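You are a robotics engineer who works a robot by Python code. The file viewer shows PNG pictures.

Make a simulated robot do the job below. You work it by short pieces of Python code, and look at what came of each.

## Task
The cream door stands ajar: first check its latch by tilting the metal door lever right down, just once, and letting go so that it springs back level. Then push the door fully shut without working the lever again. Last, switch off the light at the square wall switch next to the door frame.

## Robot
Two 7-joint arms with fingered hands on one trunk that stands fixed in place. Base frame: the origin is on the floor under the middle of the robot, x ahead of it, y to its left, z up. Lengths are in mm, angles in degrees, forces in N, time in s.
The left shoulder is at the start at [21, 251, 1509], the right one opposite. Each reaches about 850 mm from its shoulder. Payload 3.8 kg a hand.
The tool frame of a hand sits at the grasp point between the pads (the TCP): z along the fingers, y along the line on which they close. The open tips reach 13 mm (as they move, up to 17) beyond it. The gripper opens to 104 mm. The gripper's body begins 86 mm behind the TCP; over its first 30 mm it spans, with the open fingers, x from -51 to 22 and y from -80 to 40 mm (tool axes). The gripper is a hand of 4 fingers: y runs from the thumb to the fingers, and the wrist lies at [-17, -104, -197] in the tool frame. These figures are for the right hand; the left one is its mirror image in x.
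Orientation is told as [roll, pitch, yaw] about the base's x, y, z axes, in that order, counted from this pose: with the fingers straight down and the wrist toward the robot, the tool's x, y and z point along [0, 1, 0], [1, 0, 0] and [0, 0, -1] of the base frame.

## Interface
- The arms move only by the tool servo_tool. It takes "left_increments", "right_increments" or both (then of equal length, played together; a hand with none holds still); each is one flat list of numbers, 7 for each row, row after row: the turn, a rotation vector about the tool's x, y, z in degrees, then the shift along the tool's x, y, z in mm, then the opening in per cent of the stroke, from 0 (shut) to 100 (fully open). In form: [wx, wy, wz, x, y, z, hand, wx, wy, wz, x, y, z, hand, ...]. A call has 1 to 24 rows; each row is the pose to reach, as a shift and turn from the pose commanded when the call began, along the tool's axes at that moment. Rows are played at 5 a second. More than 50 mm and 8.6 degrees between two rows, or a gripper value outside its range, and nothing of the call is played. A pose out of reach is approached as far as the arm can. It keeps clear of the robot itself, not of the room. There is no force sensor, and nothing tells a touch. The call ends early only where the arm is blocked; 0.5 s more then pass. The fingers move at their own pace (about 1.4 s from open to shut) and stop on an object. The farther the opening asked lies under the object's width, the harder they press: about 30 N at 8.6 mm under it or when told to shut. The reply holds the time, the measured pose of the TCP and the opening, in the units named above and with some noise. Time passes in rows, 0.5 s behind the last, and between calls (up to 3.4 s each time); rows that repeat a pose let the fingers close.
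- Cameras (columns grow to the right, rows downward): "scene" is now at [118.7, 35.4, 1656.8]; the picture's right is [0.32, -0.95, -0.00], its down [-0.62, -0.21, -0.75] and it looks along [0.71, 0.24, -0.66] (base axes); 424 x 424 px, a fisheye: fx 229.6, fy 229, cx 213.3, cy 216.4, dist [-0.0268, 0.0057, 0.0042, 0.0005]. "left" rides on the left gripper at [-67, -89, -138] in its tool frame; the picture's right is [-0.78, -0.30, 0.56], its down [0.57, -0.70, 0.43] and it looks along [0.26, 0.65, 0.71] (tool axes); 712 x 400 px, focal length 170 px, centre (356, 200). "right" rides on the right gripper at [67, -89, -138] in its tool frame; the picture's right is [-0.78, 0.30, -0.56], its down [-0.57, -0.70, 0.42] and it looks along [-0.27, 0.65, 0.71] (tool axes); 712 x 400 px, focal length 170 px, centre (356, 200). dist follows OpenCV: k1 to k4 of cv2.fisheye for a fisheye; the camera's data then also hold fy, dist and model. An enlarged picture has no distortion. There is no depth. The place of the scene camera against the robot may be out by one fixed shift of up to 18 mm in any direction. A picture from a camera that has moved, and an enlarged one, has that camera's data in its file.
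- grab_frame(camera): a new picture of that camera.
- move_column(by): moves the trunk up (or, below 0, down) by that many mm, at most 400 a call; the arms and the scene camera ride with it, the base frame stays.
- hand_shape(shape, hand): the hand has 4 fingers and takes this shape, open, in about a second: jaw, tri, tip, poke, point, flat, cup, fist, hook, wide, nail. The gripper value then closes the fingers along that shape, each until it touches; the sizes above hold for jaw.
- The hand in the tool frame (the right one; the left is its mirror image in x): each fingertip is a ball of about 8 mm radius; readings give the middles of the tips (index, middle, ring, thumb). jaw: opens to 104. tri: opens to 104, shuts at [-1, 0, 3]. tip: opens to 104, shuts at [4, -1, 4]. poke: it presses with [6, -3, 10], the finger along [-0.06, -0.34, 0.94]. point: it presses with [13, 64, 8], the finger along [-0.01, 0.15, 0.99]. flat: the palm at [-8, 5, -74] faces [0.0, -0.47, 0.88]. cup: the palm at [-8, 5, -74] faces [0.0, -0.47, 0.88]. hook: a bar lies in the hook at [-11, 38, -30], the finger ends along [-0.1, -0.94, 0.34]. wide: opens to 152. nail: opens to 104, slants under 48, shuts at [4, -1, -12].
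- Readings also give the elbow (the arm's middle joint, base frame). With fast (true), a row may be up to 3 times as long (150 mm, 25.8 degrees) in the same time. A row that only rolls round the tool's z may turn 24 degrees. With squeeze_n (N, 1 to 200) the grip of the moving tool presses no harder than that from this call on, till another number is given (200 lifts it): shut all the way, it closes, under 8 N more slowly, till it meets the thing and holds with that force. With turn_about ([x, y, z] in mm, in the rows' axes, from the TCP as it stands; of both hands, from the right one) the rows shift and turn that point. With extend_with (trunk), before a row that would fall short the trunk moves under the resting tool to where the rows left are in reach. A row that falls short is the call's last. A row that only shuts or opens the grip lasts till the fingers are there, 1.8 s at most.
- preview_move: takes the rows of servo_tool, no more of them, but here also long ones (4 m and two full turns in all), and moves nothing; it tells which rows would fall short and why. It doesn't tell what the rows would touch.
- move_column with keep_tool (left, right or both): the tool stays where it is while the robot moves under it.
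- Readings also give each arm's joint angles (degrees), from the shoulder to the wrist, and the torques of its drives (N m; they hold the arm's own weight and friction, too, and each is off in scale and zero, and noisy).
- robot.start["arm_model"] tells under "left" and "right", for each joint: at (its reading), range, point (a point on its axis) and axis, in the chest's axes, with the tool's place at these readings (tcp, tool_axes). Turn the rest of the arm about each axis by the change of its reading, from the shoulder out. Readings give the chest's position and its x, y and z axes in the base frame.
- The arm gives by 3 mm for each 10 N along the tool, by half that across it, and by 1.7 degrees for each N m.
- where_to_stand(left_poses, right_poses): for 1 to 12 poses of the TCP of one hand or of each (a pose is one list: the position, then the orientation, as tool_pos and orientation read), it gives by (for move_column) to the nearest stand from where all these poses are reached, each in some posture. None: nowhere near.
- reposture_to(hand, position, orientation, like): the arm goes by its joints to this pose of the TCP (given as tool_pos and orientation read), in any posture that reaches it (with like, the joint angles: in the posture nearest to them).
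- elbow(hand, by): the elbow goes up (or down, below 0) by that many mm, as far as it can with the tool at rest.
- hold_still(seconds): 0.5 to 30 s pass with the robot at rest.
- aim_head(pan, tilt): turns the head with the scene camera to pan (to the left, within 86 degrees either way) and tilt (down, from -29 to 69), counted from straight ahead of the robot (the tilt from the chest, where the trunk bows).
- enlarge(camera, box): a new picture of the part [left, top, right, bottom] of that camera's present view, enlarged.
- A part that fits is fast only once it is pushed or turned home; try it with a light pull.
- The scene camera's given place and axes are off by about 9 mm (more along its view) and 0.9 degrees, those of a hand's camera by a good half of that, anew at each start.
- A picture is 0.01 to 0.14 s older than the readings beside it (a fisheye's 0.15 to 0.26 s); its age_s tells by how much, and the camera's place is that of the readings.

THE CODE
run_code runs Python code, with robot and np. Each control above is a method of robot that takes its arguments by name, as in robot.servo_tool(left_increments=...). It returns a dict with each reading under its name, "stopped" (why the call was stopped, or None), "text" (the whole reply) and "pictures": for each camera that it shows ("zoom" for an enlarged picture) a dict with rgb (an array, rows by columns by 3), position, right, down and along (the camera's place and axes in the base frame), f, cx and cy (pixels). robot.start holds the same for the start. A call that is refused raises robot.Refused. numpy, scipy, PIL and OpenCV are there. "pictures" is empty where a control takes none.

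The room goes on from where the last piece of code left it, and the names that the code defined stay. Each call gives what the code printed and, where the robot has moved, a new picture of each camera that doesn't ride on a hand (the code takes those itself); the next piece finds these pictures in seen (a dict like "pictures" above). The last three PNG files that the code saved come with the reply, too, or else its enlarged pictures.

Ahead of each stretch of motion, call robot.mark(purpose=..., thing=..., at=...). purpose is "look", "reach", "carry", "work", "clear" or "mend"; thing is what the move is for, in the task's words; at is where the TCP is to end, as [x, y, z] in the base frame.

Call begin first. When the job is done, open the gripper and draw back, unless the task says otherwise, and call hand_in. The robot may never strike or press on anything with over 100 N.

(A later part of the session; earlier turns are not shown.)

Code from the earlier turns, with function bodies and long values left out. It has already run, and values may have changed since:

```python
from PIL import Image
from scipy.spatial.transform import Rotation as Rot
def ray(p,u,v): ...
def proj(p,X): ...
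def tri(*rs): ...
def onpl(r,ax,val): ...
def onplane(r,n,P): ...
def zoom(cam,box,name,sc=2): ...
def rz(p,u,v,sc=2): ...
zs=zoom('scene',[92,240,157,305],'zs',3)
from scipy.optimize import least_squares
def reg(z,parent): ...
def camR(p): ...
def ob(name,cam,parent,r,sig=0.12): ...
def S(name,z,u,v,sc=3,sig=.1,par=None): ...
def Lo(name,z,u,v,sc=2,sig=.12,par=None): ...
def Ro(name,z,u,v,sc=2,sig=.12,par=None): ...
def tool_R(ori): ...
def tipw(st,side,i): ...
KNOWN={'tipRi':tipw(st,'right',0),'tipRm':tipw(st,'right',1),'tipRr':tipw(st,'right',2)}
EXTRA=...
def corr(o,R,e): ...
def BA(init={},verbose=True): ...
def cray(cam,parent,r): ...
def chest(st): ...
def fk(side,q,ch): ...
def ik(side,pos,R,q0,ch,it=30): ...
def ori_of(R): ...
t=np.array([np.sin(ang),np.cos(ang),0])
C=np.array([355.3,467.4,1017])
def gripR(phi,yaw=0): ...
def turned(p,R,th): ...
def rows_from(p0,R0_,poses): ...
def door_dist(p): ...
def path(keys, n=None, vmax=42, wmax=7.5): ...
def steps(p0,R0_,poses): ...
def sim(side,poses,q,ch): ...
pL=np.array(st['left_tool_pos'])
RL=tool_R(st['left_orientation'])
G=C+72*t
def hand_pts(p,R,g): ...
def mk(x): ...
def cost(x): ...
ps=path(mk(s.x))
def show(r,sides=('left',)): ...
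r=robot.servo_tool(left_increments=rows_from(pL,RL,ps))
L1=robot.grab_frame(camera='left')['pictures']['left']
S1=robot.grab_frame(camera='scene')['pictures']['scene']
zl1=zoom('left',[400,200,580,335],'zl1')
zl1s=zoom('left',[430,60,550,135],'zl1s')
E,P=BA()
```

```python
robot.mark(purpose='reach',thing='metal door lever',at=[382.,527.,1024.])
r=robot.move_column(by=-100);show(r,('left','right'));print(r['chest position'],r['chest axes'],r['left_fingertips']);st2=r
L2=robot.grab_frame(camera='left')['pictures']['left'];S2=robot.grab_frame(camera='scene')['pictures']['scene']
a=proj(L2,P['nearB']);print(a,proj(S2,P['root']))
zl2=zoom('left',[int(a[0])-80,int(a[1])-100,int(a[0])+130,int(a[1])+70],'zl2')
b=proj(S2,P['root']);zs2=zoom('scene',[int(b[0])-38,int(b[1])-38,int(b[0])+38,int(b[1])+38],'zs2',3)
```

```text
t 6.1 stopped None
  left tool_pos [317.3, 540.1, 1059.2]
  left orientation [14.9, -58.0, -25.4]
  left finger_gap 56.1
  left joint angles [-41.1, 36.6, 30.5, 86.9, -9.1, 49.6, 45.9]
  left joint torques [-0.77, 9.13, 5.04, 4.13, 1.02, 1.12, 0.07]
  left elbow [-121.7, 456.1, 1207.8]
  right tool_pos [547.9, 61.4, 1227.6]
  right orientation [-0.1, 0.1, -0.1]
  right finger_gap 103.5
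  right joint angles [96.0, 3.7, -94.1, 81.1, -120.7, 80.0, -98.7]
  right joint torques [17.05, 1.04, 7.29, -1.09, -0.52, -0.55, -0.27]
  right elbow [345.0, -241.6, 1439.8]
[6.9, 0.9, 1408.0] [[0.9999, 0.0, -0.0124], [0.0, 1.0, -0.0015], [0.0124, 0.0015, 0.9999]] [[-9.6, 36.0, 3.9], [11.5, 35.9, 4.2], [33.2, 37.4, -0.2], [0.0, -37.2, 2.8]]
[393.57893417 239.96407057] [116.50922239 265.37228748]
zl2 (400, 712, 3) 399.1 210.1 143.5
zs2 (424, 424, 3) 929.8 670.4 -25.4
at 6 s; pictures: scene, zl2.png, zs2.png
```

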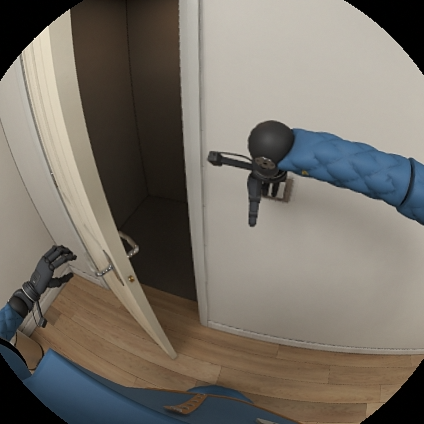

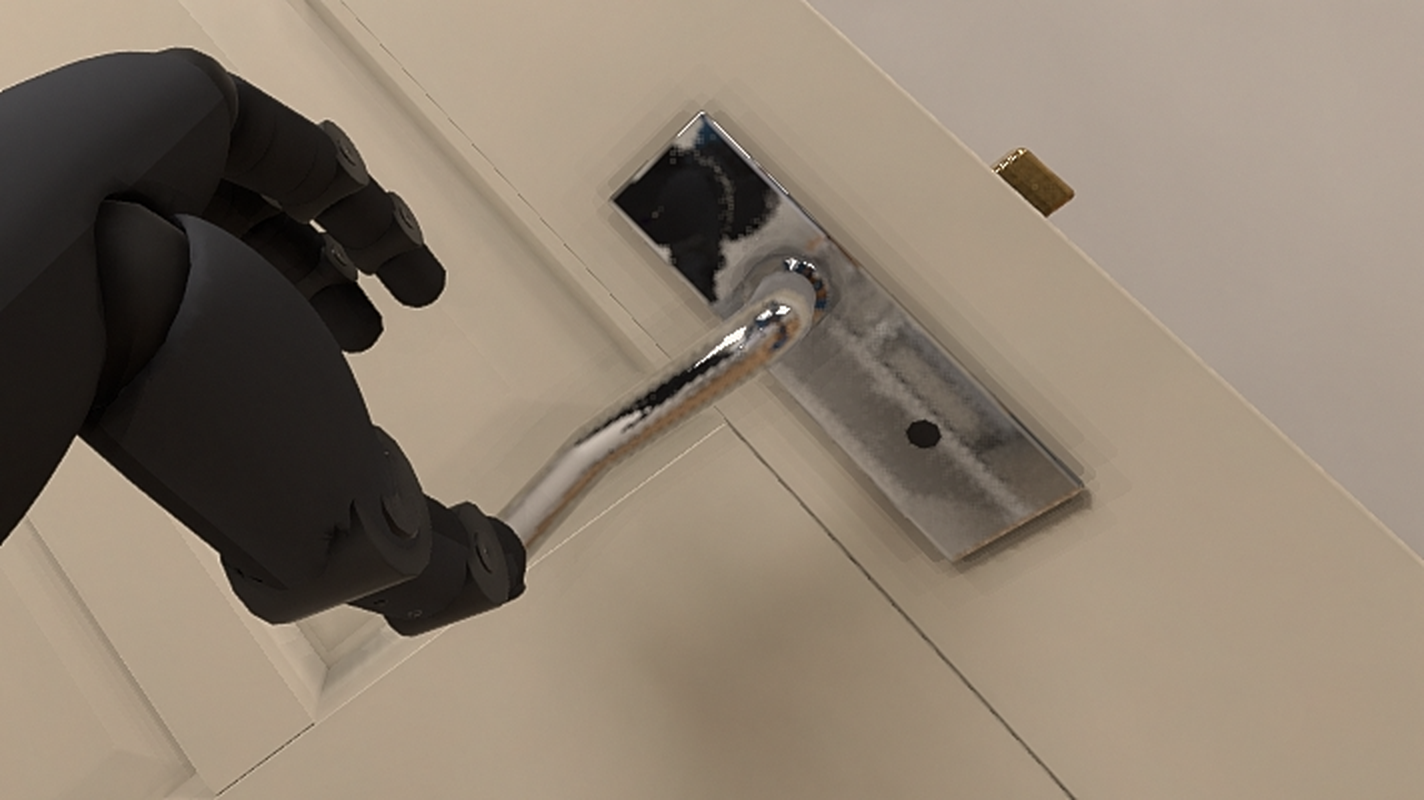

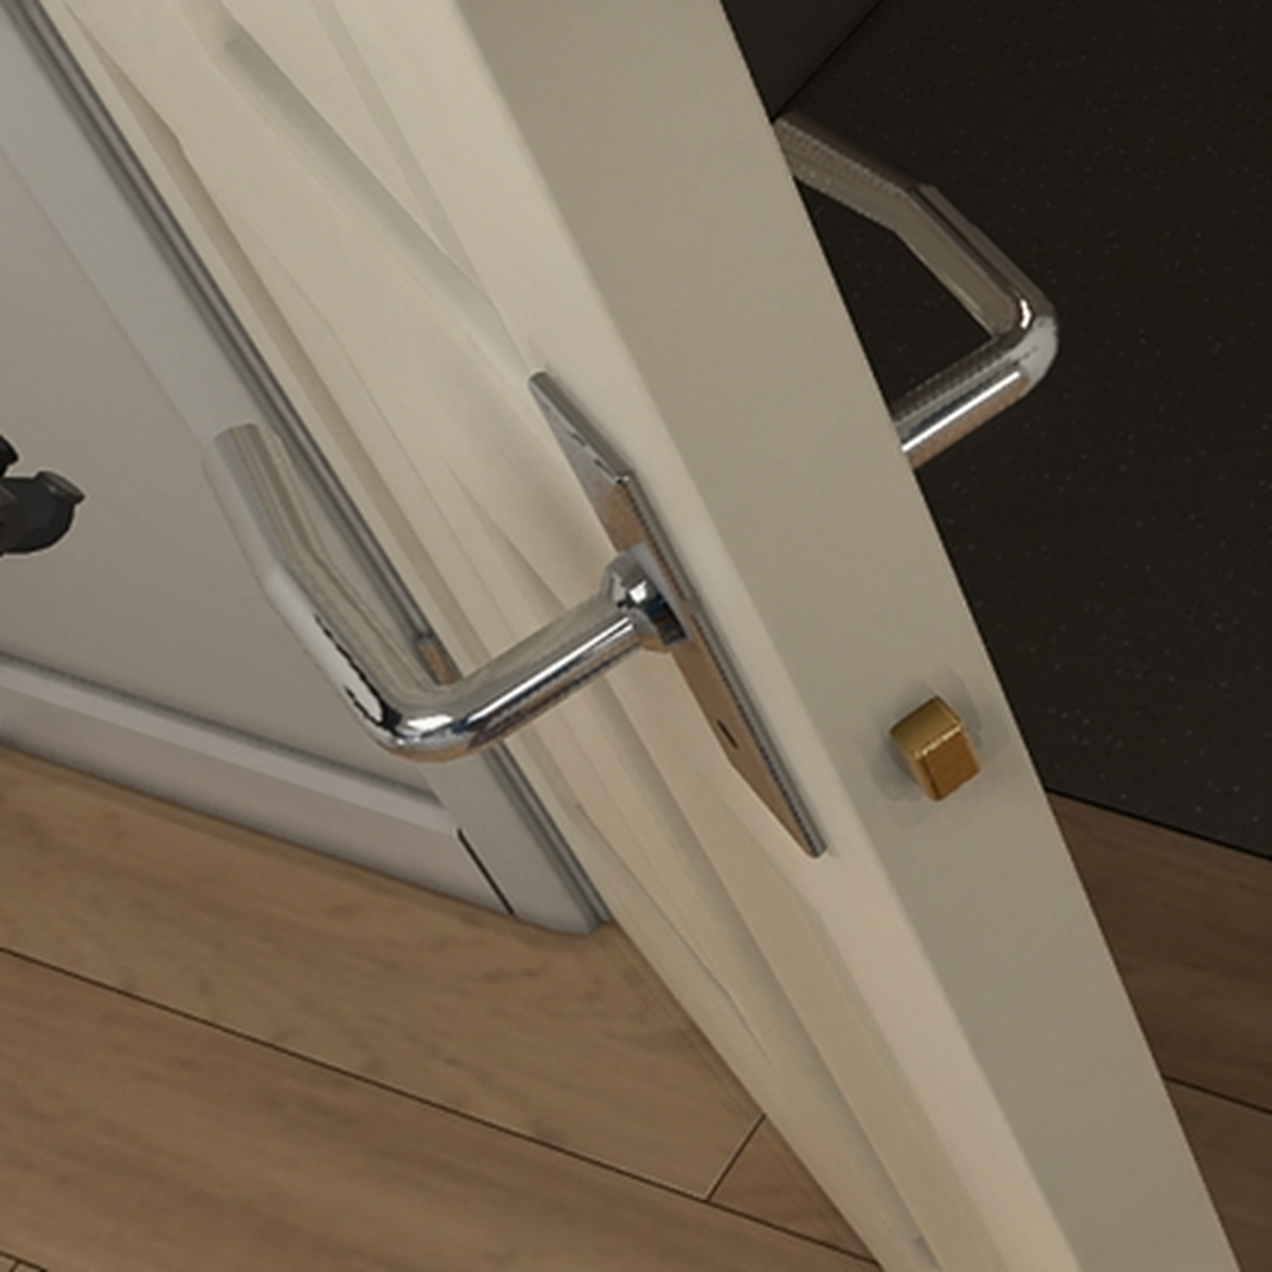

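```python
for n,s_,l in [('npTR',(620,481),(703,114)),('npTL',(531,381),(612,198)),('npBR',(815,856),(1084,487)),('key',(729,735),(923,434)),('nearT',(228,446),None),('nearB',(298,580),(584,453)),('nearC',(418,722),(778,322)),('root',(642,600),None),('farC',(1020,328),None),('farB',(912,205),None)]:
    sg=.1 if n[:2] in('np','ke') else .25
    S(n,zs2,*s_,sig=sg,par=S2)
    if l:Lo(n,zl2,*l,sig=sg*1.5,par=L2)
Lo('npBL',zl2,953,560,sig=.15,par=L2);Lo('npBL',zl1,948,722,sig=.15,par=L1)
Lo('panelC',zl2,724,424,sig=.2,par=L2);Lo('panelC',zl1,599,485,sig=.6,par=L1)
Lo('tipLi',zl2,416,277,sig=.4,par=L2);KNOWN['tipLi']=tipw(st2,'left',0)
Lo('tipLm',zl2,355,324,sig=.4,par=L2);KNOWN['tipLm']=tipw(st2,'left',1)
E,P=BA()
d=P['farC']-P['nearC'];print('angle',np.degrees(np.arctan2(-d[1],d[0])),np.linalg.norm(d))
for a,b in(('npTR','npTL'),('npBR','npBL')):
    d=P[b]-P[a];print(np.degrees(np.arctan2(d[0],d[1])),np.linalg.norm(d))
```

```text
cost 26.684697575962307 340
s [ 6.08 -0.78  9.02 -0.07  0.53  0.34]
l [-2.33  5.26 -6.85 -0.41  0.66 -0.84]
r [ 1.48  1.03 -6.39 -0.05 -0.17  0.37]
dbF [411.1 367.8   8.1] [4.5 4.4 4.9] [('s', 0.6), ('l', 0.2), ('r', 0.3)]
dbN [375.1 383.1   8.3] [5.5 5.4 5. ] [('s', 0.3), ('r', 0.3)]
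farB [ 511.7  451.1 1024.9] [2.2 2.7 2.1] [('s', 0.1), ('l', 0.2), ('r', 0.3), ('s', 0.3)]
farC [ 485.6  400.3 1021.9] [2.1 2.5 2.1] [('s', 0.6), ('l', 1.1), ('r', 0.3), ('s', 0.9)]
farT [ 529.2  502.9 1016.6] [2.6 3.8 3.3] [('s', 0.5), ('l', 0.4), ('r', 0.3)]
fpb [431.5 390.3 951.9] [ 2.8 10.1 21.5] [('l', 0.3), ('r', 0.4)]
frA [693.4 300.1  -0. ] [4.7 4.4 2. ] [('s', 0.6), ('l', 0.3), ('r', 0.2)]
frB [690.7 251.4  -0. ] [4.8 4.6 2. ] [('s', 0.8), ('l', 2.0), ('r', 1.1)]
hj [ 859.4 1121.4    0. ] [6.5 7.2 2. ] [('l', 0.8), ('r', 0.3)]
key [393.5 438.4 965.8] [2.  1.4 1.2] [('s', 0.3), ('l', 0.2), ('s', 0.1), ('l', 0.1)]
nearB [ 372.1  517.4 1024.9] [3.1 1.7 1.6] [('s', 0.6), ('l', 0.1), ('s', 0.5), ('l', 0.4)]
nearC [ 348.3  461.4 1021.7] [2.9 1.8 1.6] [('s', 0.8), ('l', 1.1), ('s', 1.1), ('l', 1.8)]
nearT [ 400.   563.9 1016.8] [4.  2.4 2.8] [('s', 0.3), ('l', 0.2), ('s', 0.7)]
npBL [403.5 455.3 931.3] [4.1 1.7 2.4] [('l', 0.2), ('l', 0.2)]
npBR [386.4 419.7 931.7] [1.8 1.4 1.2] [('s', 0.1), ('l', 0.3), ('s', 0.5), ('l', 0.6)]
npTL [ 402.9  455.5 1079.8] [2.  1.3 1. ] [('s', 0.3), ('l', 1.0), ('s', 0.1), ('l', 0.8)]
npTR [ 386.5  419.8 1079.5] [1.8 1.3 1. ] [('s', 0.6), ('l', 0.3), ('s', 0.1), ('l', 0.5)]
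pBL [ 689.5   61.1 1154.2] [1.3 1.2 2.1] [('s', 0.5), ('l', 0.8), ('r', 1.2)]
pBR [ 689.7  -20.2 1154.3] [1.3 1.5 2.1] [('s', 1.0), ('l', 0.5), ('r', 0.8)]
panelC [418.2 475.7 999.9] [11.2  2.3  2.4] [('l', 0.2), ('l', 0.5)]
rBL [ 685.2   42.2 1167.6] [1.3 1.2 2. ] [('s', 0.2), ('l', 0.2), ('r', 0.1), ('l', 0.3)]
rBR [ 6.8540e+02 -8.0000e-01  1.1672e+03] [1.3 1.4 2. ] [('s', 0.5), ('l', 0.2), ('r', 0.6), ('l', 0.1)]
rTL [ 679.6   42.1 1220.6] [1.4 1.2 1.9] [('s', 1.2), ('l', 0.7), ('r', 0.5), ('l', 0.0)]
rTR [ 6.7950e+02 -1.0000e+00  1.2206e+03] [1.4 1.4 1.8] [('s', 0.1), ('l', 0.4), ('r', 0.4), ('l', 0.2)]
root [ 391.3  439.4 1020.6] [3.1 2.1 2.4] [('s', 0.2), ('l', 0.3), ('s', 0.4)]
scrL [ 688.8   51.4 1194.2] [1.3 1.1 1.8] [('s', 0.4), ('l', 0.3), ('r', 0.3), ('l', 0.2)]
scrR [ 688.9   -9.9 1194.2] [1.2 1.4 1.8] [('s', 0.3), ('l', 0.5), ('r', 0.5), ('l', 0.3)]
thr [863.8 394.1   0. ] [8.5 8.3 2. ] [('s', 0.0)]
tipLi [ 335.6  521.6 1087.2] [1.5 1.2 1.2] [('l', 0.6)]
tipLm [ 340.5  542.  1089.6] [1.5 1.3 1.2] [('l', 0.5)]
tipRi [ 605.8   72.9 1322.6] [1.3 1.1 1.3] [('r', 0.4)]
tipRm [ 607.6   49.6 1321.3] [1.3 1.1 1.2] [('s', 0.6), ('r', 0.7)]
tipRr [ 607.2   26.4 1326. ] [1.4 1.2 1.3] [('s', 0.4)]
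angle 23.999396477414514 150.3373090094216
24.62909738205849 39.24252194041762
25.637953901182343 39.43384743651164
at 6 s; pictures: none, as the robot has not moved
```

```python
ang=np.radians(24.7);f=np.array([np.cos(ang),-np.sin(ang),0]);t=np.array([np.sin(ang),np.cos(ang),0])
C=np.array([347.5,459.6,1021.2])
Rg=gripR(60,11)
bar=np.array([376.0,523.5,1024.0]);G=bar+6*Rg[:,2]
p0=np.array(st2['left_tool_pos']);R0_=tool_R(st2['left_orientation'])
ps=path([(p0,R0_,55),(G,Rg,48)],n=5)+[(G,Rg,48),(G,Rg,0)]
print(G,steps(p0,R0_,ps))
print(robot.preview_move(left_increments=rows_from(p0,R0_,ps+[(*turned(G,Rg,a),0) for a in range(7,60,7)]))['text'])
robot.mark(purpose='reach',thing='metal door lever',at=[float(a) for a in G])
r=robot.servo_tool(left_increments=rows_from(p0,R0_,ps));show(r);print(r['left_fingertips']);st3=r
L3=robot.grab_frame(camera='left')['pictures']['left'];S3=robot.grab_frame(camera='scene')['pictures']['scene']
zl3=zoom('left',[280,90,560,290],'zl3')
SBOX=[int(b[0])-45,int(b[1])-40,int(b[0])+35,int(b[1])+40]
zs3=zoom('scene',SBOX,'zs3',3)
```

```text
[ 381.11241033  522.4087011  1021.05511845] (np.float64(22.47651168682096), np.float64(1.1397954242743382))
every row is in reach
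left fingertips at the last pose, as now bent (base frame): [[397.0, 502.0, 986.0], [399.0, 515.0, 970.0], [400.0, 532.0, 955.0], [342.0, 476.0, 943.0]]
t 10.2 stopped None
  left tool_pos [380.1, 523.0, 1017.9]
  left orientation [11.1, -59.8, -24.8]
  left finger_gap 3.3
  left joint angles [-24.6, 38.1, 18.2, 73.6, -10.8, 52.7, 45.0]
  left joint torques [5.61, 13.57, 7.97, 8.03, 3.02, 2.6, 0.33]
  left elbow [-55.8, 457.0, 1173.4]
[[-7.3, 3.5, 2.2], [11.5, 8.4, 4.0], [29.7, 10.4, -0.8], [0.4, -10.7, 2.7]]
zl3 (400, 712, 3) 339.3 228.0 220.0
Traceback (most recent call last):
  File "code15", line 14, in <module>
    SBOX=[int(b[0])-45,int(b[1])-40,int(b[0])+35,int(b[1])+40]
          ~~~^^^^^^
ValueError: invalid literal for int() with base 10: 'n'
at 10 s; pictures: scene, zl3.png
```

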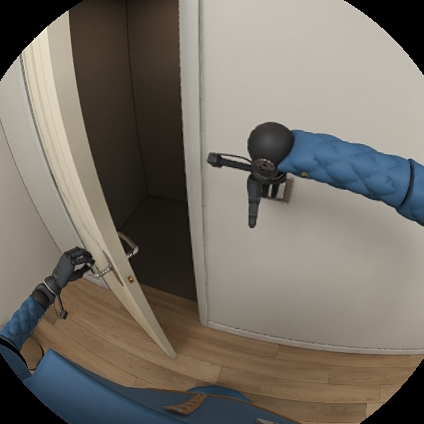

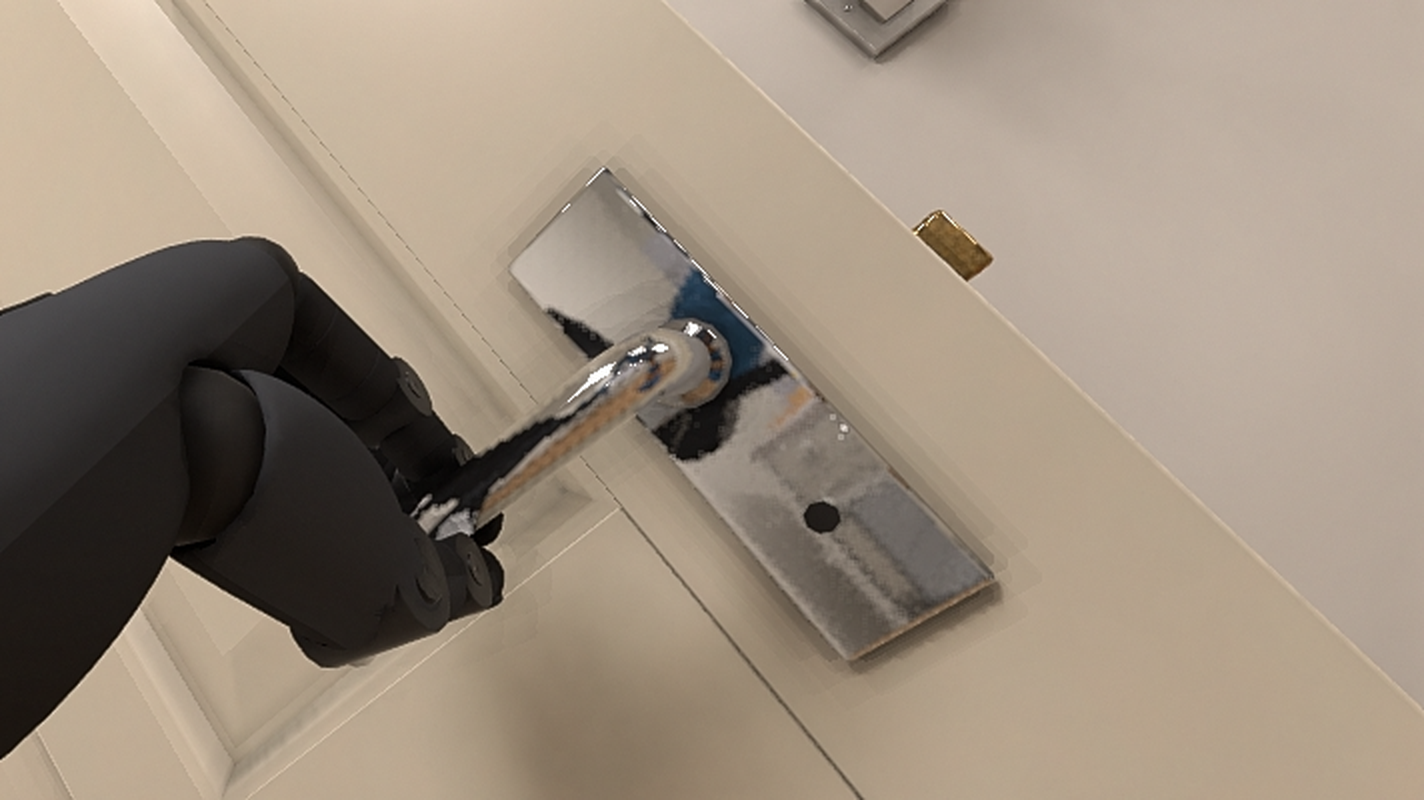

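```python
SBOX=[70,225,150,305]
zs3=zoom('scene',SBOX,'zs3',3)
for n,l in [('npTR',(604,171)),('npTL',(511,268)),('npBR',(994,577)),('npBL',(850,659)),('key',(822,517))]:
    X=onpl(cray('l',L3,rz(zl3,*l)),2,P[n][2]);X2=onplane(cray('l',L3,rz(zl3,*l)),t,P[n]);print(n,(X-P[n])@f,(X-P[n])@t,(X2-P[n]).round(1))
def cproj(cam,parent,z,X,sc):
    R=camR(parent);o2,R2=corr(np.array(parent['position'],float),R,E[cam])
    d=R@(R2.T@(np.array(X)-o2));return (proj(z,np.array(z['position'])+d)+.5)*sc-.5
for n in('npTR','npBR','nearC','farC'):print(n,cproj('s',S3,zs3,P[n],3).round())
```

```text
zs3 (424, 424, 3) 851.2 665.2 -11.0
npTR -4.566525051600212 0.3362761994027758 [ 69.4 -31.9  31.7]
npTL -3.873097285192508 0.13637462779819196 [-4.4  1.9 -0.4]
npBR -1.6196088248945035 -0.5355248279989959 [-58.1  26.8  20.5]
npBL -1.4929895304015781 0.23857527381272264 [-2.7  1.2  0.4]
key -0.44283891303922207 0.3065619281205028 [-3.2  1.5  0.5]
npTR [721. 478.]
npBR [902. 824.]
nearC [545. 711.]
farC [1096.  346.]
at 10 s; pictures: zs3.png
```

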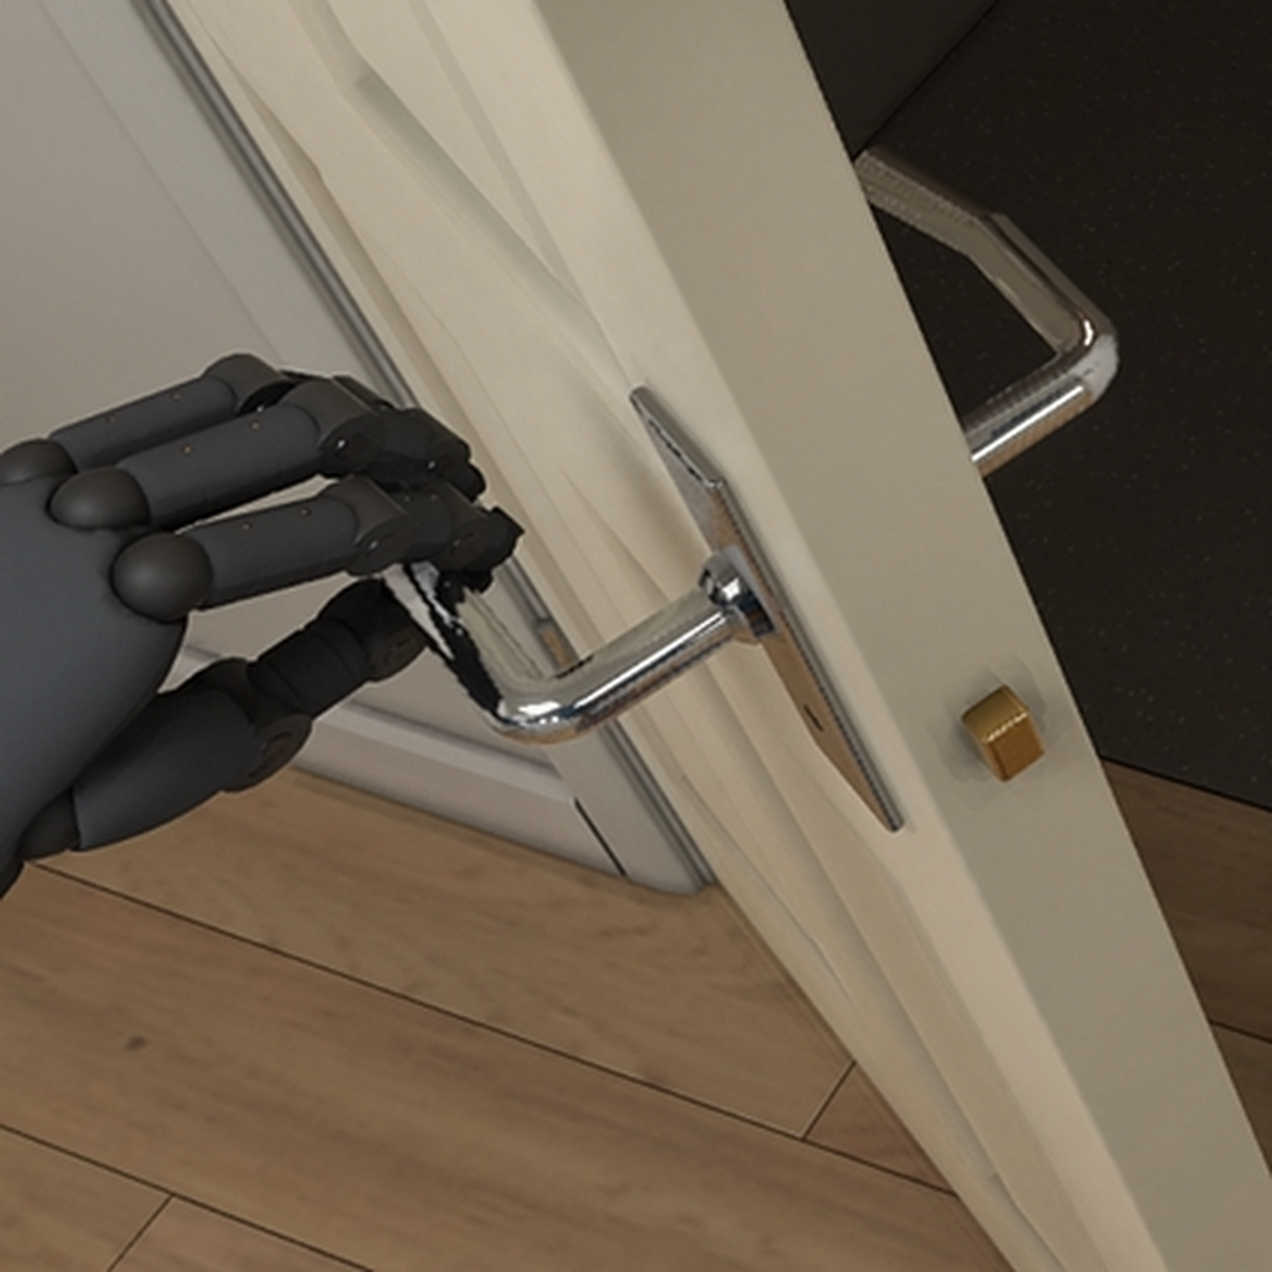

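```python
angs=[2,7,13,19,25,31,36,38]
ps=[(*turned(G,Rg,a),0) for a in angs]
robot.mark(purpose='work',thing='metal door lever',at=[float(a) for a in turned(G,Rg,45)[0]])
r=robot.servo_tool(left_increments=rows_from(G,Rg,ps));show(r);print(r['left_fingertips'],ps[-1][0].round(1),ori_of(ps[-1][1]).round(1));st4=r;TH=38
L4=robot.grab_frame(camera='left')['pictures']['left'];S4=robot.grab_frame(camera='scene')['pictures']['scene']
zl4=zoom('left',[280,90,560,290],'zl4')
zs4=zoom('scene',SBOX,'zs4',3)
```

```text
t 12.3 stopped None
  left tool_pos [375.2, 510.5, 978.9]
  left orientation [-46.1, -43.0, 22.0]
  left finger_gap 0.0
  left joint angles [-22.3, 42.5, 6.7, 66.8, -1.0, 49.1, 73.9]
  left joint torques [1.87, 10.87, 3.15, 3.52, 0.32, 1.12, 0.06]
  left elbow [-37.9, 471.7, 1181.1]
[[-7.1, 2.9, 2.4], [11.0, 3.5, 3.2], [29.9, 4.8, -1.3], [1.6, -2.2, 1.1]] [374.8 508.6 977.3] [-46.4 -43.   22.1]
zl4 (400, 712, 3) 339.3 228.0 220.0
zs4 (424, 424, 3) 851.2 665.2 -11.0
at 12 s; pictures: scene, zl4.png, zs4.png
```

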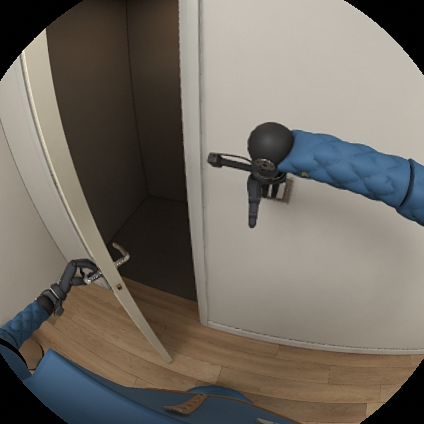

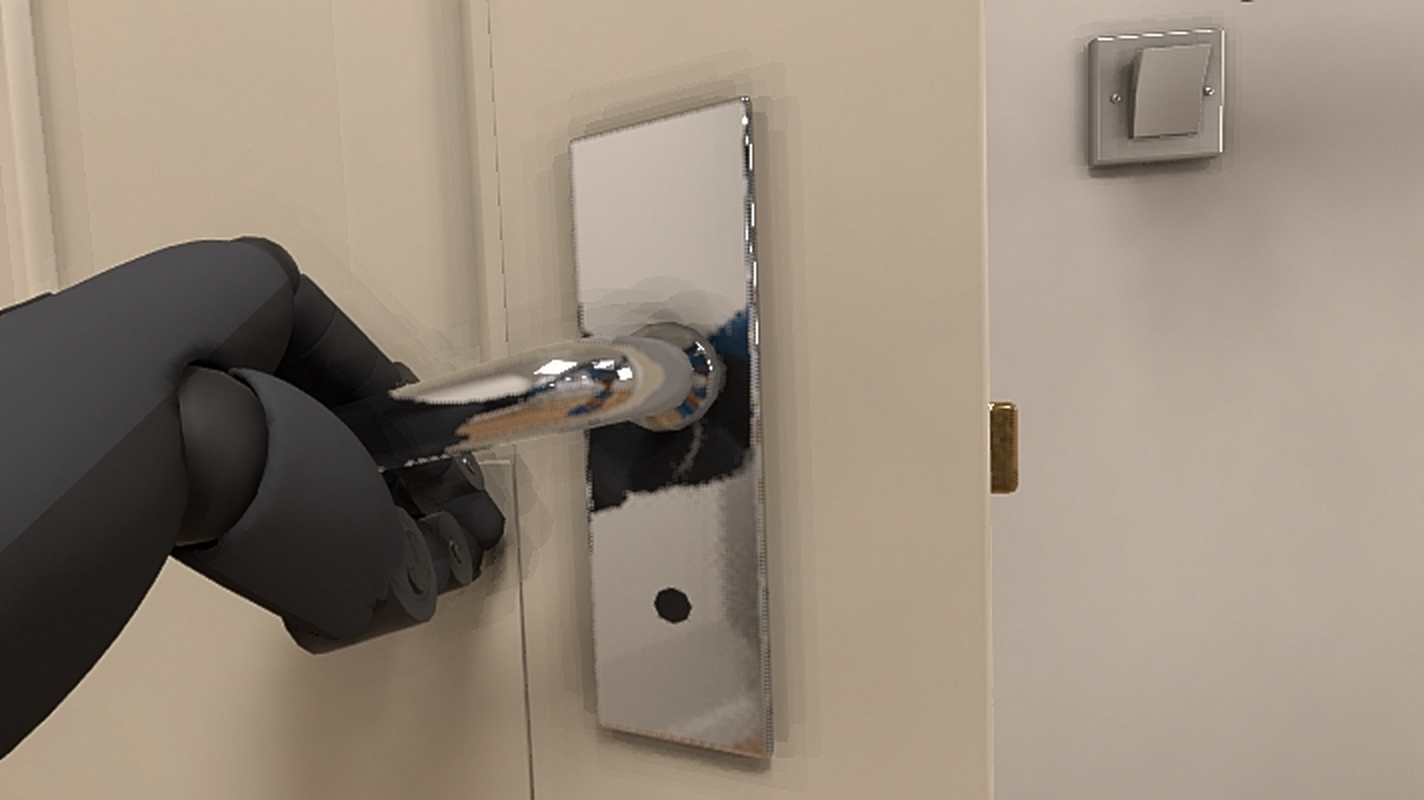

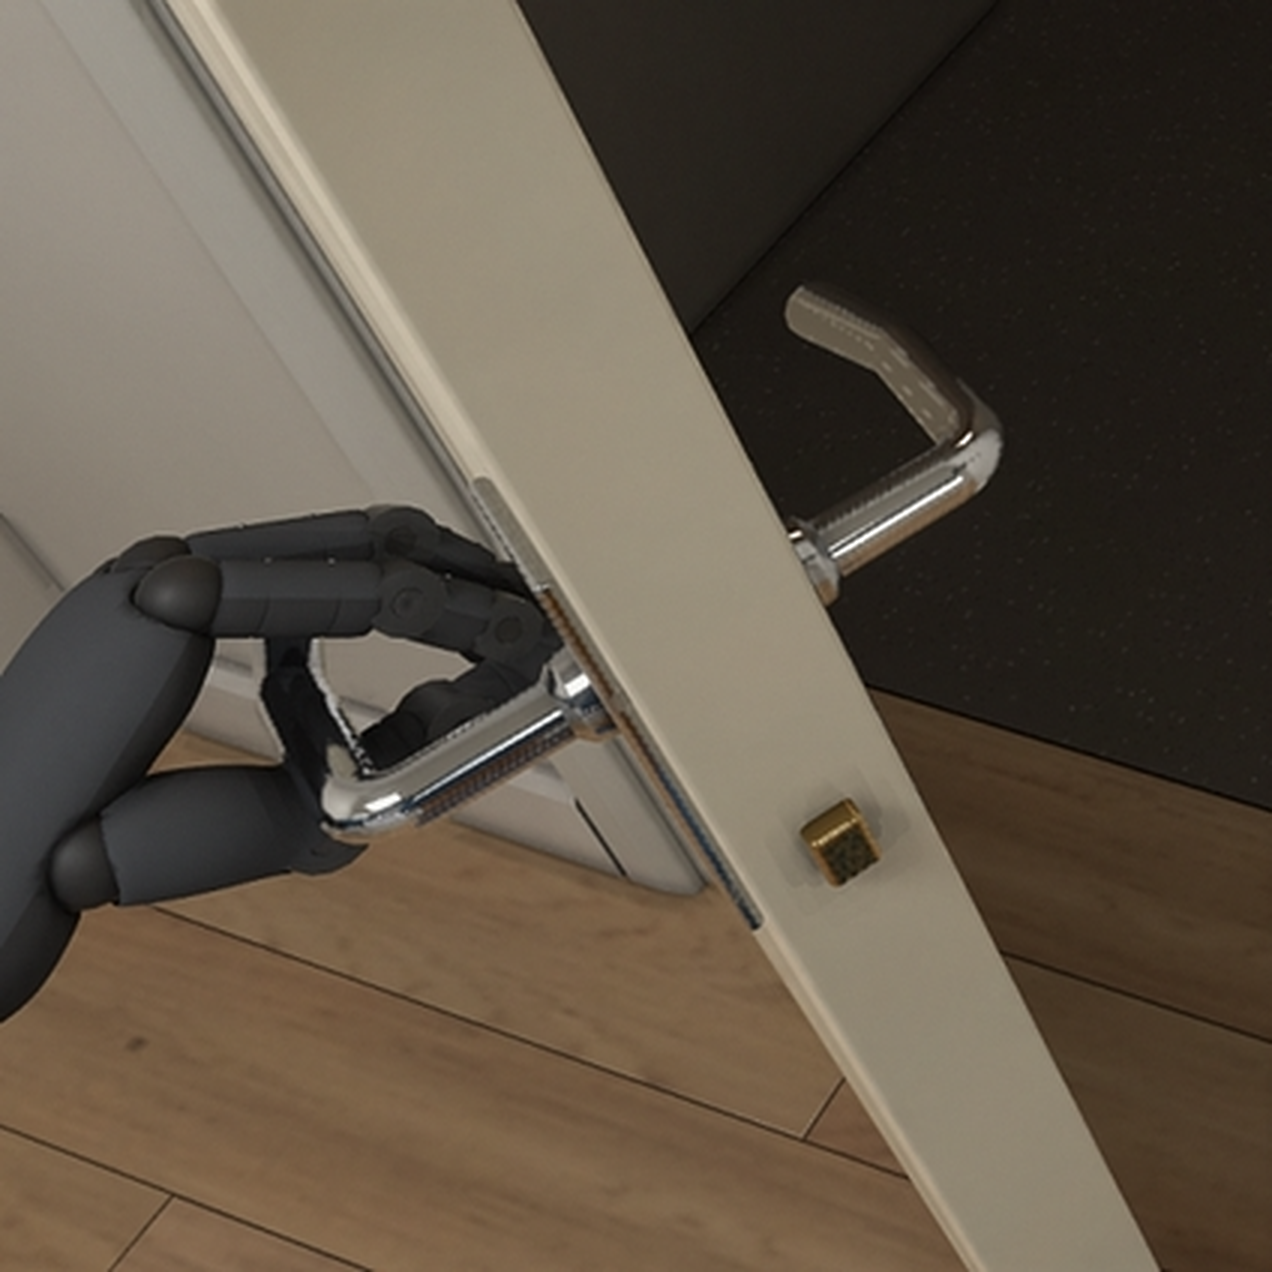

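```python
# door model: turn about hinge
f0,t0=f.copy(),t.copy();C0=C.copy();P0={k:v.copy() for k,v in P.items()}
# hinge: on near face line at x~693
face0=P0['npTR']+5*f0
HG=face0+t0*(693-face0[0])/t0[0];HG[2]=0;print('hinge',HG)
def dpt(X,da,th=0):
    X=np.array(X,float)
    if th: X=C0+Rot.from_rotvec(-f0*np.radians(th)).as_matrix()@(X-C0)
    return HG+Rot.from_rotvec([0,0,-np.radians(da)]).as_matrix()@(X-HG)   # da>0: more open
def fit(obs,x0=(0,0)):
    def res(x):
        r=[]
        for n,lev,(o,d) in obs:
            X=dpt(P0[n],x[0],x[1] if lev else 0);r+=list(np.cross(X-o,d))
        return np.array(r)
    s=least_squares(res,x0);return s.x,np.linalg.norm(s.fun.reshape(-1,3),axis=1).round(1)
obs=[(n,0,cray('l',L4,rz(zl4,*l))) for n,l in [('npTR',(746,99)),('npTL',(571,143)),('npBR',(768,755)),('npBL',(599,724)),('key',(672,605))]]
obs+=[(n,lev,cray('s',S4,rz(zs4,*l,3))) for n,lev,l in [('npTR',0,(541,590)),('npBR',0,(755,927)),('farC',0,(965,438)),('nearC',0,(358,800)),('farB',1,(890,345)),('farT',1,(795,307))]]
x,e=fit(obs);print(x,e)
pT=np.array(st4['left_tool_pos']);RT=tool_R(st4['left_orientation'])
for n in('nearC','nearB','nearT'):print(n,dpt(P0[n],*x).round(1),(RT.T@(dpt(P0[n],*x)-pT)).round(1))
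fN=Rot.from_rotvec([0,0,-np.radians(x[0])]).as_matrix()@f0
print('tips to face',[round((dpt(face0,x[0])-tipw(st4,'left',i))@fN,1) for i in range(4)])
def force(st,ref=None,side='left'):
    q=st[side+'_joint angles'];p,R,pts,axs=fk(side,q,chest(st));return np.cross(axs,p-pts)/1000
```

```text
hinge [ 693.         1074.18171317    0.        ]
[ 3.31740222 12.77985388] [0.5 0.3 0.9 0.6 0.6 1.2 1.  1.4 3.  0.6 3.4]
nearC [ 313.4  482.4 1021.2] [-57.6 -20.7 -51.5]
nearB [ 340.   536.2 1010.9] [ -2.5   5.  -53.7]
nearT [369.2 578.3 991.1] [ 48.4  22.8 -43.7]
tips to face [np.float64(10.8), np.float64(13.8), np.float64(21.1), np.float64(16.2)]
at 12 s; pictures: none, as the robot has not moved
```

```python
DA,TH0=x
Rz=Rot.from_rotvec([0,0,-np.radians(DA)]).as_matrix();f=Rz@f0;t=Rz@t0;C=dpt(C0,DA)
cmd=turned.__call__ if False else None
pc,Rc=ps[-1][0],ps[-1][1]
Kp=dpt(P0['nearB']*.35+P0['nearT']*.65,DA,TH0)
def press_pose(th):
    Q=Rot.from_rotvec(-f*np.radians(th-TH0)).as_matrix();K2=C+Q@(Kp-C)
    roll=max(0,(th-TH0))*.3
    Qh=Rot.from_rotvec(-f*np.radians(roll)).as_matrix()
    return K2+Qh@(pc-Kp),Qh@Rc
ps=[(*press_pose(a),0) for a in (15,21,27,33,37,39)]
print(Kp,steps(pc,Rc,ps),ps[-1][0],[(round((ps[-1][0]+ps[-1][1]@np.array(v)-C)@t),round((ps[-1][0]+ps[-1][1]@np.array(v)-C)@f)) for v in st4['left_fingertips']])
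print(robot.preview_move(left_increments=rows_from(pc,Rc,ps+[(*press_pose(a),0) for a in (45,50,55)]))['text'])
robot.mark(purpose='work',thing='metal door lever',at=[float(a) for a in ps[-1][0]])
r=robot.servo_tool(left_increments=rows_from(pc,Rc,ps));show(r);print(r['left_fingertips'],ps[-1][0].round(1),ori_of(ps[-1][1]).round(1));st5=r;cmdL=ps[-1][:2]
L5=robot.grab_frame(camera='left')['pictures']['left'];S5=robot.grab_frame(camera='scene')['pictures']['scene']
zl5=zoom('left',[280,60,560,290],'zl5')
zs5=zoom('scene',SBOX,'zs5',3)
```

```text
[358.98751259 563.54188645 998.01295625] (np.float64(9.430046111655734), np.float64(1.8000000000000014)) [364.22097174 488.79582532 943.52041543] [(28, 47), (41, 44), (57, 37), (31, 41)]
every row is in reach
left fingertips at the last pose, as now bent (base frame): [[357.0, 466.0, 935.0], [361.0, 478.0, 922.0], [362.0, 495.0, 912.0], [353.0, 471.0, 927.0]]
t 14.0 stopped None
  left tool_pos [365.9, 492.1, 947.2]
  left orientation [-52.5, -36.5, 25.4]
  left finger_gap 0.0
  left joint angles [-19.9, 40.9, 1.9, 62.3, -0.5, 50.7, 78.4]
  left joint torques [-1.29, 8.34, 0.46, 3.25, -0.74, 1.5, -0.12]
  left elbow [-35.1, 461.6, 1172.6]
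[[-7.5, 1.5, 3.0], [10.7, 3.3, 4.3], [30.2, 3.6, -2.0], [3.0, -2.2, 0.4]] [364.2 488.8 943.5] [-52.7 -36.8  26.2]
zl5 (400, 712, 3) 295.0 244.7 243.5
zs5 (424, 424, 3) 851.2 665.2 -11.0
at 14 s; pictures: scene, zl5.png, zs5.png
```

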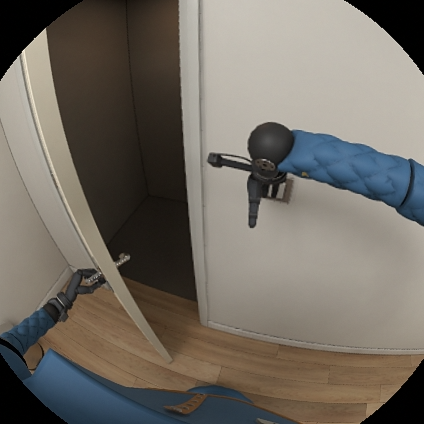

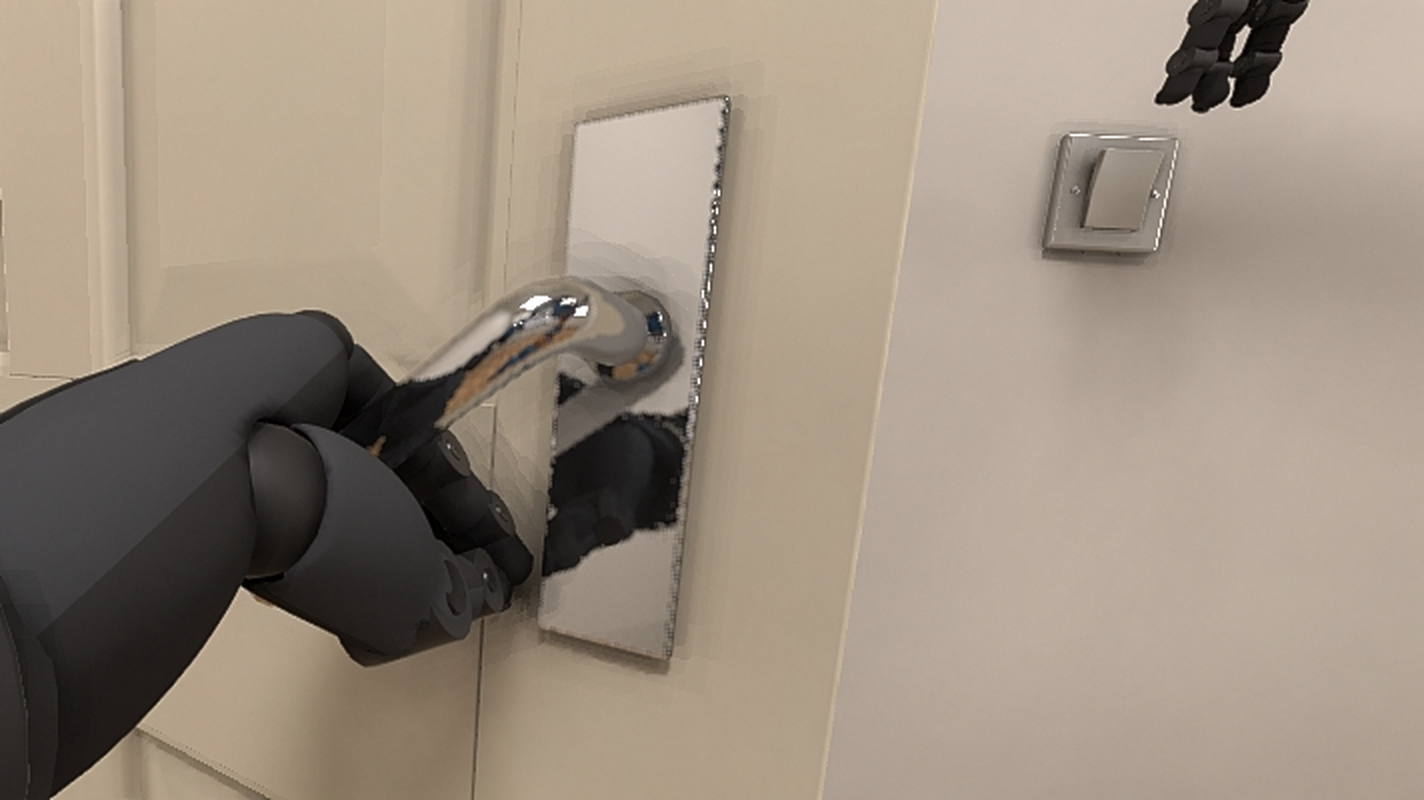

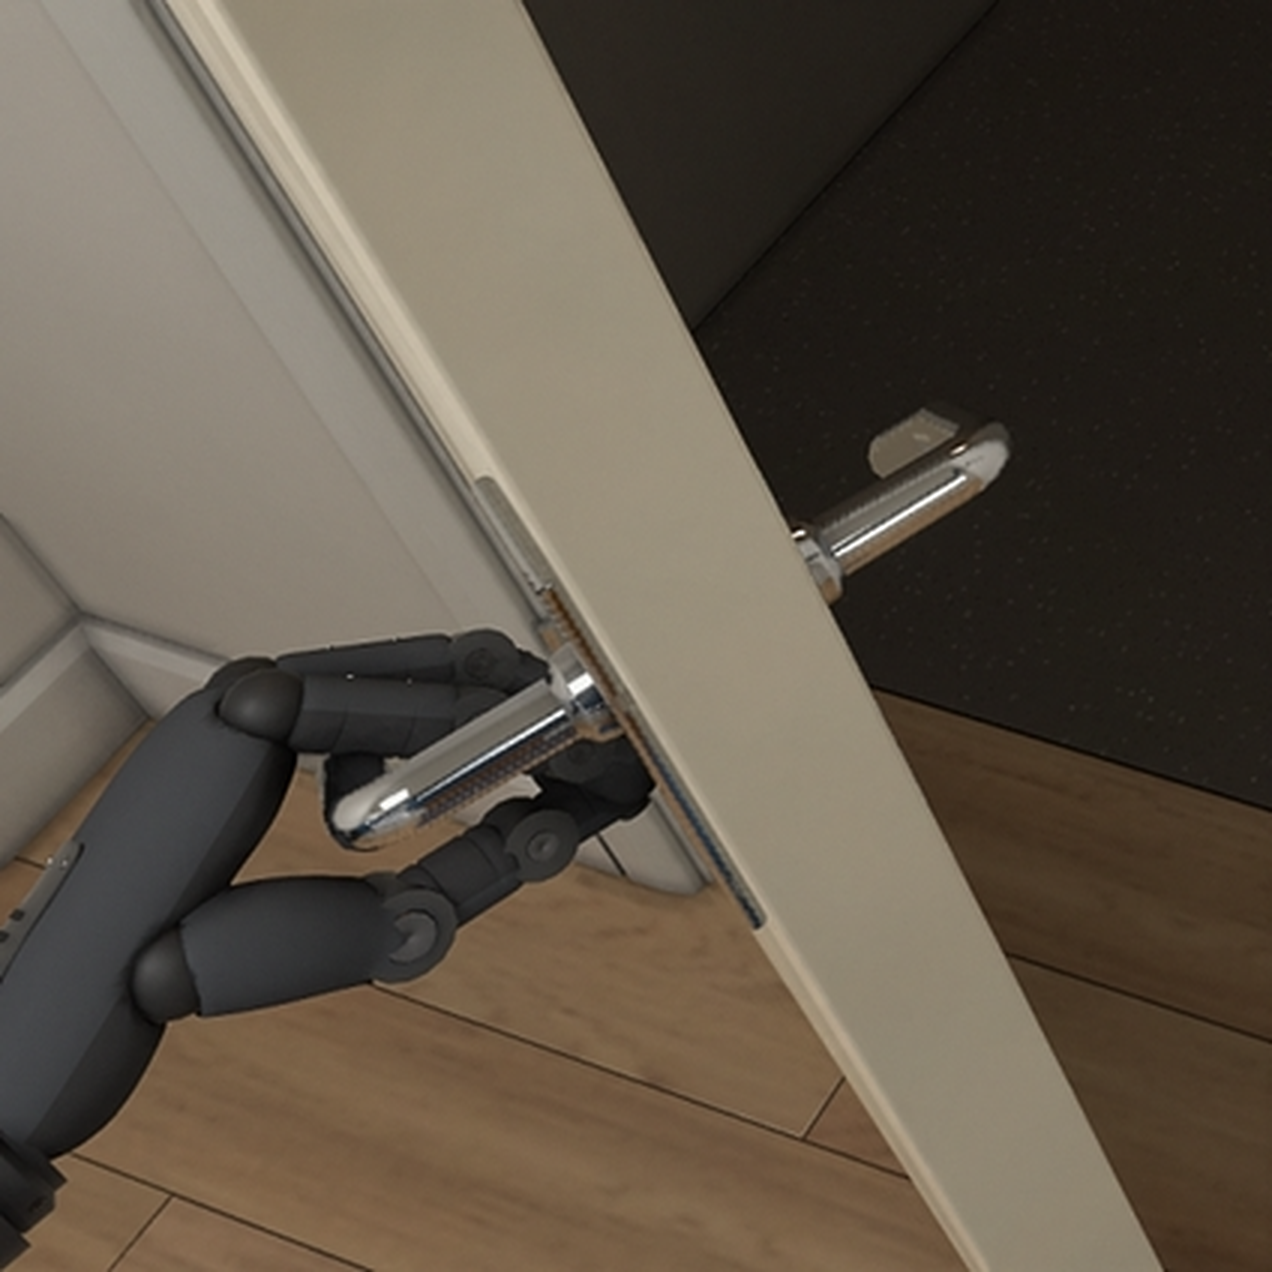

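```python
obs=[(n,0,cray('l',L5,rz(zl5,*l))) for n,l in [('npTR',(727,99)),('npTL',(576,124)),('npBR',(668,658)),('npBL',(539,625))]]
obs+=[(n,lev,cray('s',S5,rz(zs5,*l,3))) for n,lev,l in [('npTR',0,(543,590)),('npBR',0,(758,925)),('farB',1,(945,430)),('farT',1,(886,455))]]
x,e=fit(obs,(3,30));print(x,e)
pT=np.array(st5['left_tool_pos']);RT=tool_R(st5['left_orientation'])
for n in('nearC','nearB','nearT'):print(n,dpt(P0[n],*x).round(1),(RT.T@(dpt(P0[n],*x)-pT)).round(1))
print('deflection',(pT-cmdL[0]).round(1))
J4=force(st4);J5=force(st5)
for s_,J in((st2,force(st2)),(st3,force(st3)),(st4,J4),(st5,J5)):print(s_['left_joint torques'],(J@np.array([0,0,1.])).round(2))
```

```text
[ 3.24522516 39.61439739] [0.5 1.3 0.4 1.4 1.1 1.1 2.9 2.6]
nearC [ 314.1  481.8 1020.3] [-62.9   2.3 -64.6]
nearB [335.4 525.8 984. ] [ -3.2  11.4 -57.3]
nearT [357.7 555.1 943.4] [ 48.5  13.5 -39. ]
deflection [1.7 3.3 3.7]
[-0.77, 9.13, 5.04, 4.13, 1.02, 1.12, 0.07] [0.29 0.22 0.33 0.31 0.15 0.13 0.01]
[5.61, 13.57, 7.97, 8.03, 3.02, 2.6, 0.33] [0.35 0.24 0.31 0.33 0.15 0.14 0.01]
[1.87, 10.87, 3.15, 3.52, 0.32, 1.12, 0.06] [0.35 0.24 0.31 0.3  0.13 0.16 0.03]
[-1.29, 8.34, 0.46, 3.25, -0.74, 1.5, -0.12] [0.34 0.22 0.29 0.29 0.13 0.17 0.04]
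at 14 s; pictures: none, as the robot has not moved
```

```python
ps=[(*press_pose(a),0) for a in (42,45,47)]
robot.mark(purpose='work',thing='metal door lever',at=[float(a) for a in ps[-1][0]])
r=robot.servo_tool(left_increments=rows_from(*cmdL,ps));show(r);print(r['left_fingertips'],ps[-1][0].round(1),ori_of(ps[-1][1]).round(1));st6=r;cmdL=ps[-1][:2]
print('deflection',(np.array(r['left_tool_pos'])-cmdL[0]).round(1))
L6=robot.grab_frame(camera='left')['pictures']['left'];S6=robot.grab_frame(camera='scene')['pictures']['scene']
zl6=zoom('left',[280,60,560,290],'zl6')
zs6=zoom('scene',SBOX,'zs6',3)
```

```text
t 15.1 stopped None
  left tool_pos [364.6, 489.4, 945.7]
  left orientation [-53.6, -34.3, 26.2]
  left finger_gap 0.0
  left joint angles [-20.7, 41.5, 1.3, 63.7, 0.1, 49.2, 80.3]
  left joint torques [-9.72, 1.23, -6.92, 1.92, -3.97, 1.02, -0.31]
  left elbow [-35.0, 464.0, 1175.5]
[[-7.5, 1.5, 3.0], [10.7, 3.3, 4.3], [30.3, 3.5, -2.3], [3.0, -2.2, 0.4]] [359.5 479.9 935.5] [-54.4 -34.9  27.2]
deflection [ 5.1  9.5 10.2]
zl6 (400, 712, 3) 295.0 244.7 243.5
zs6 (424, 424, 3) 851.2 665.2 -11.0
at 15 s; pictures: scene, zl6.png, zs6.png
```

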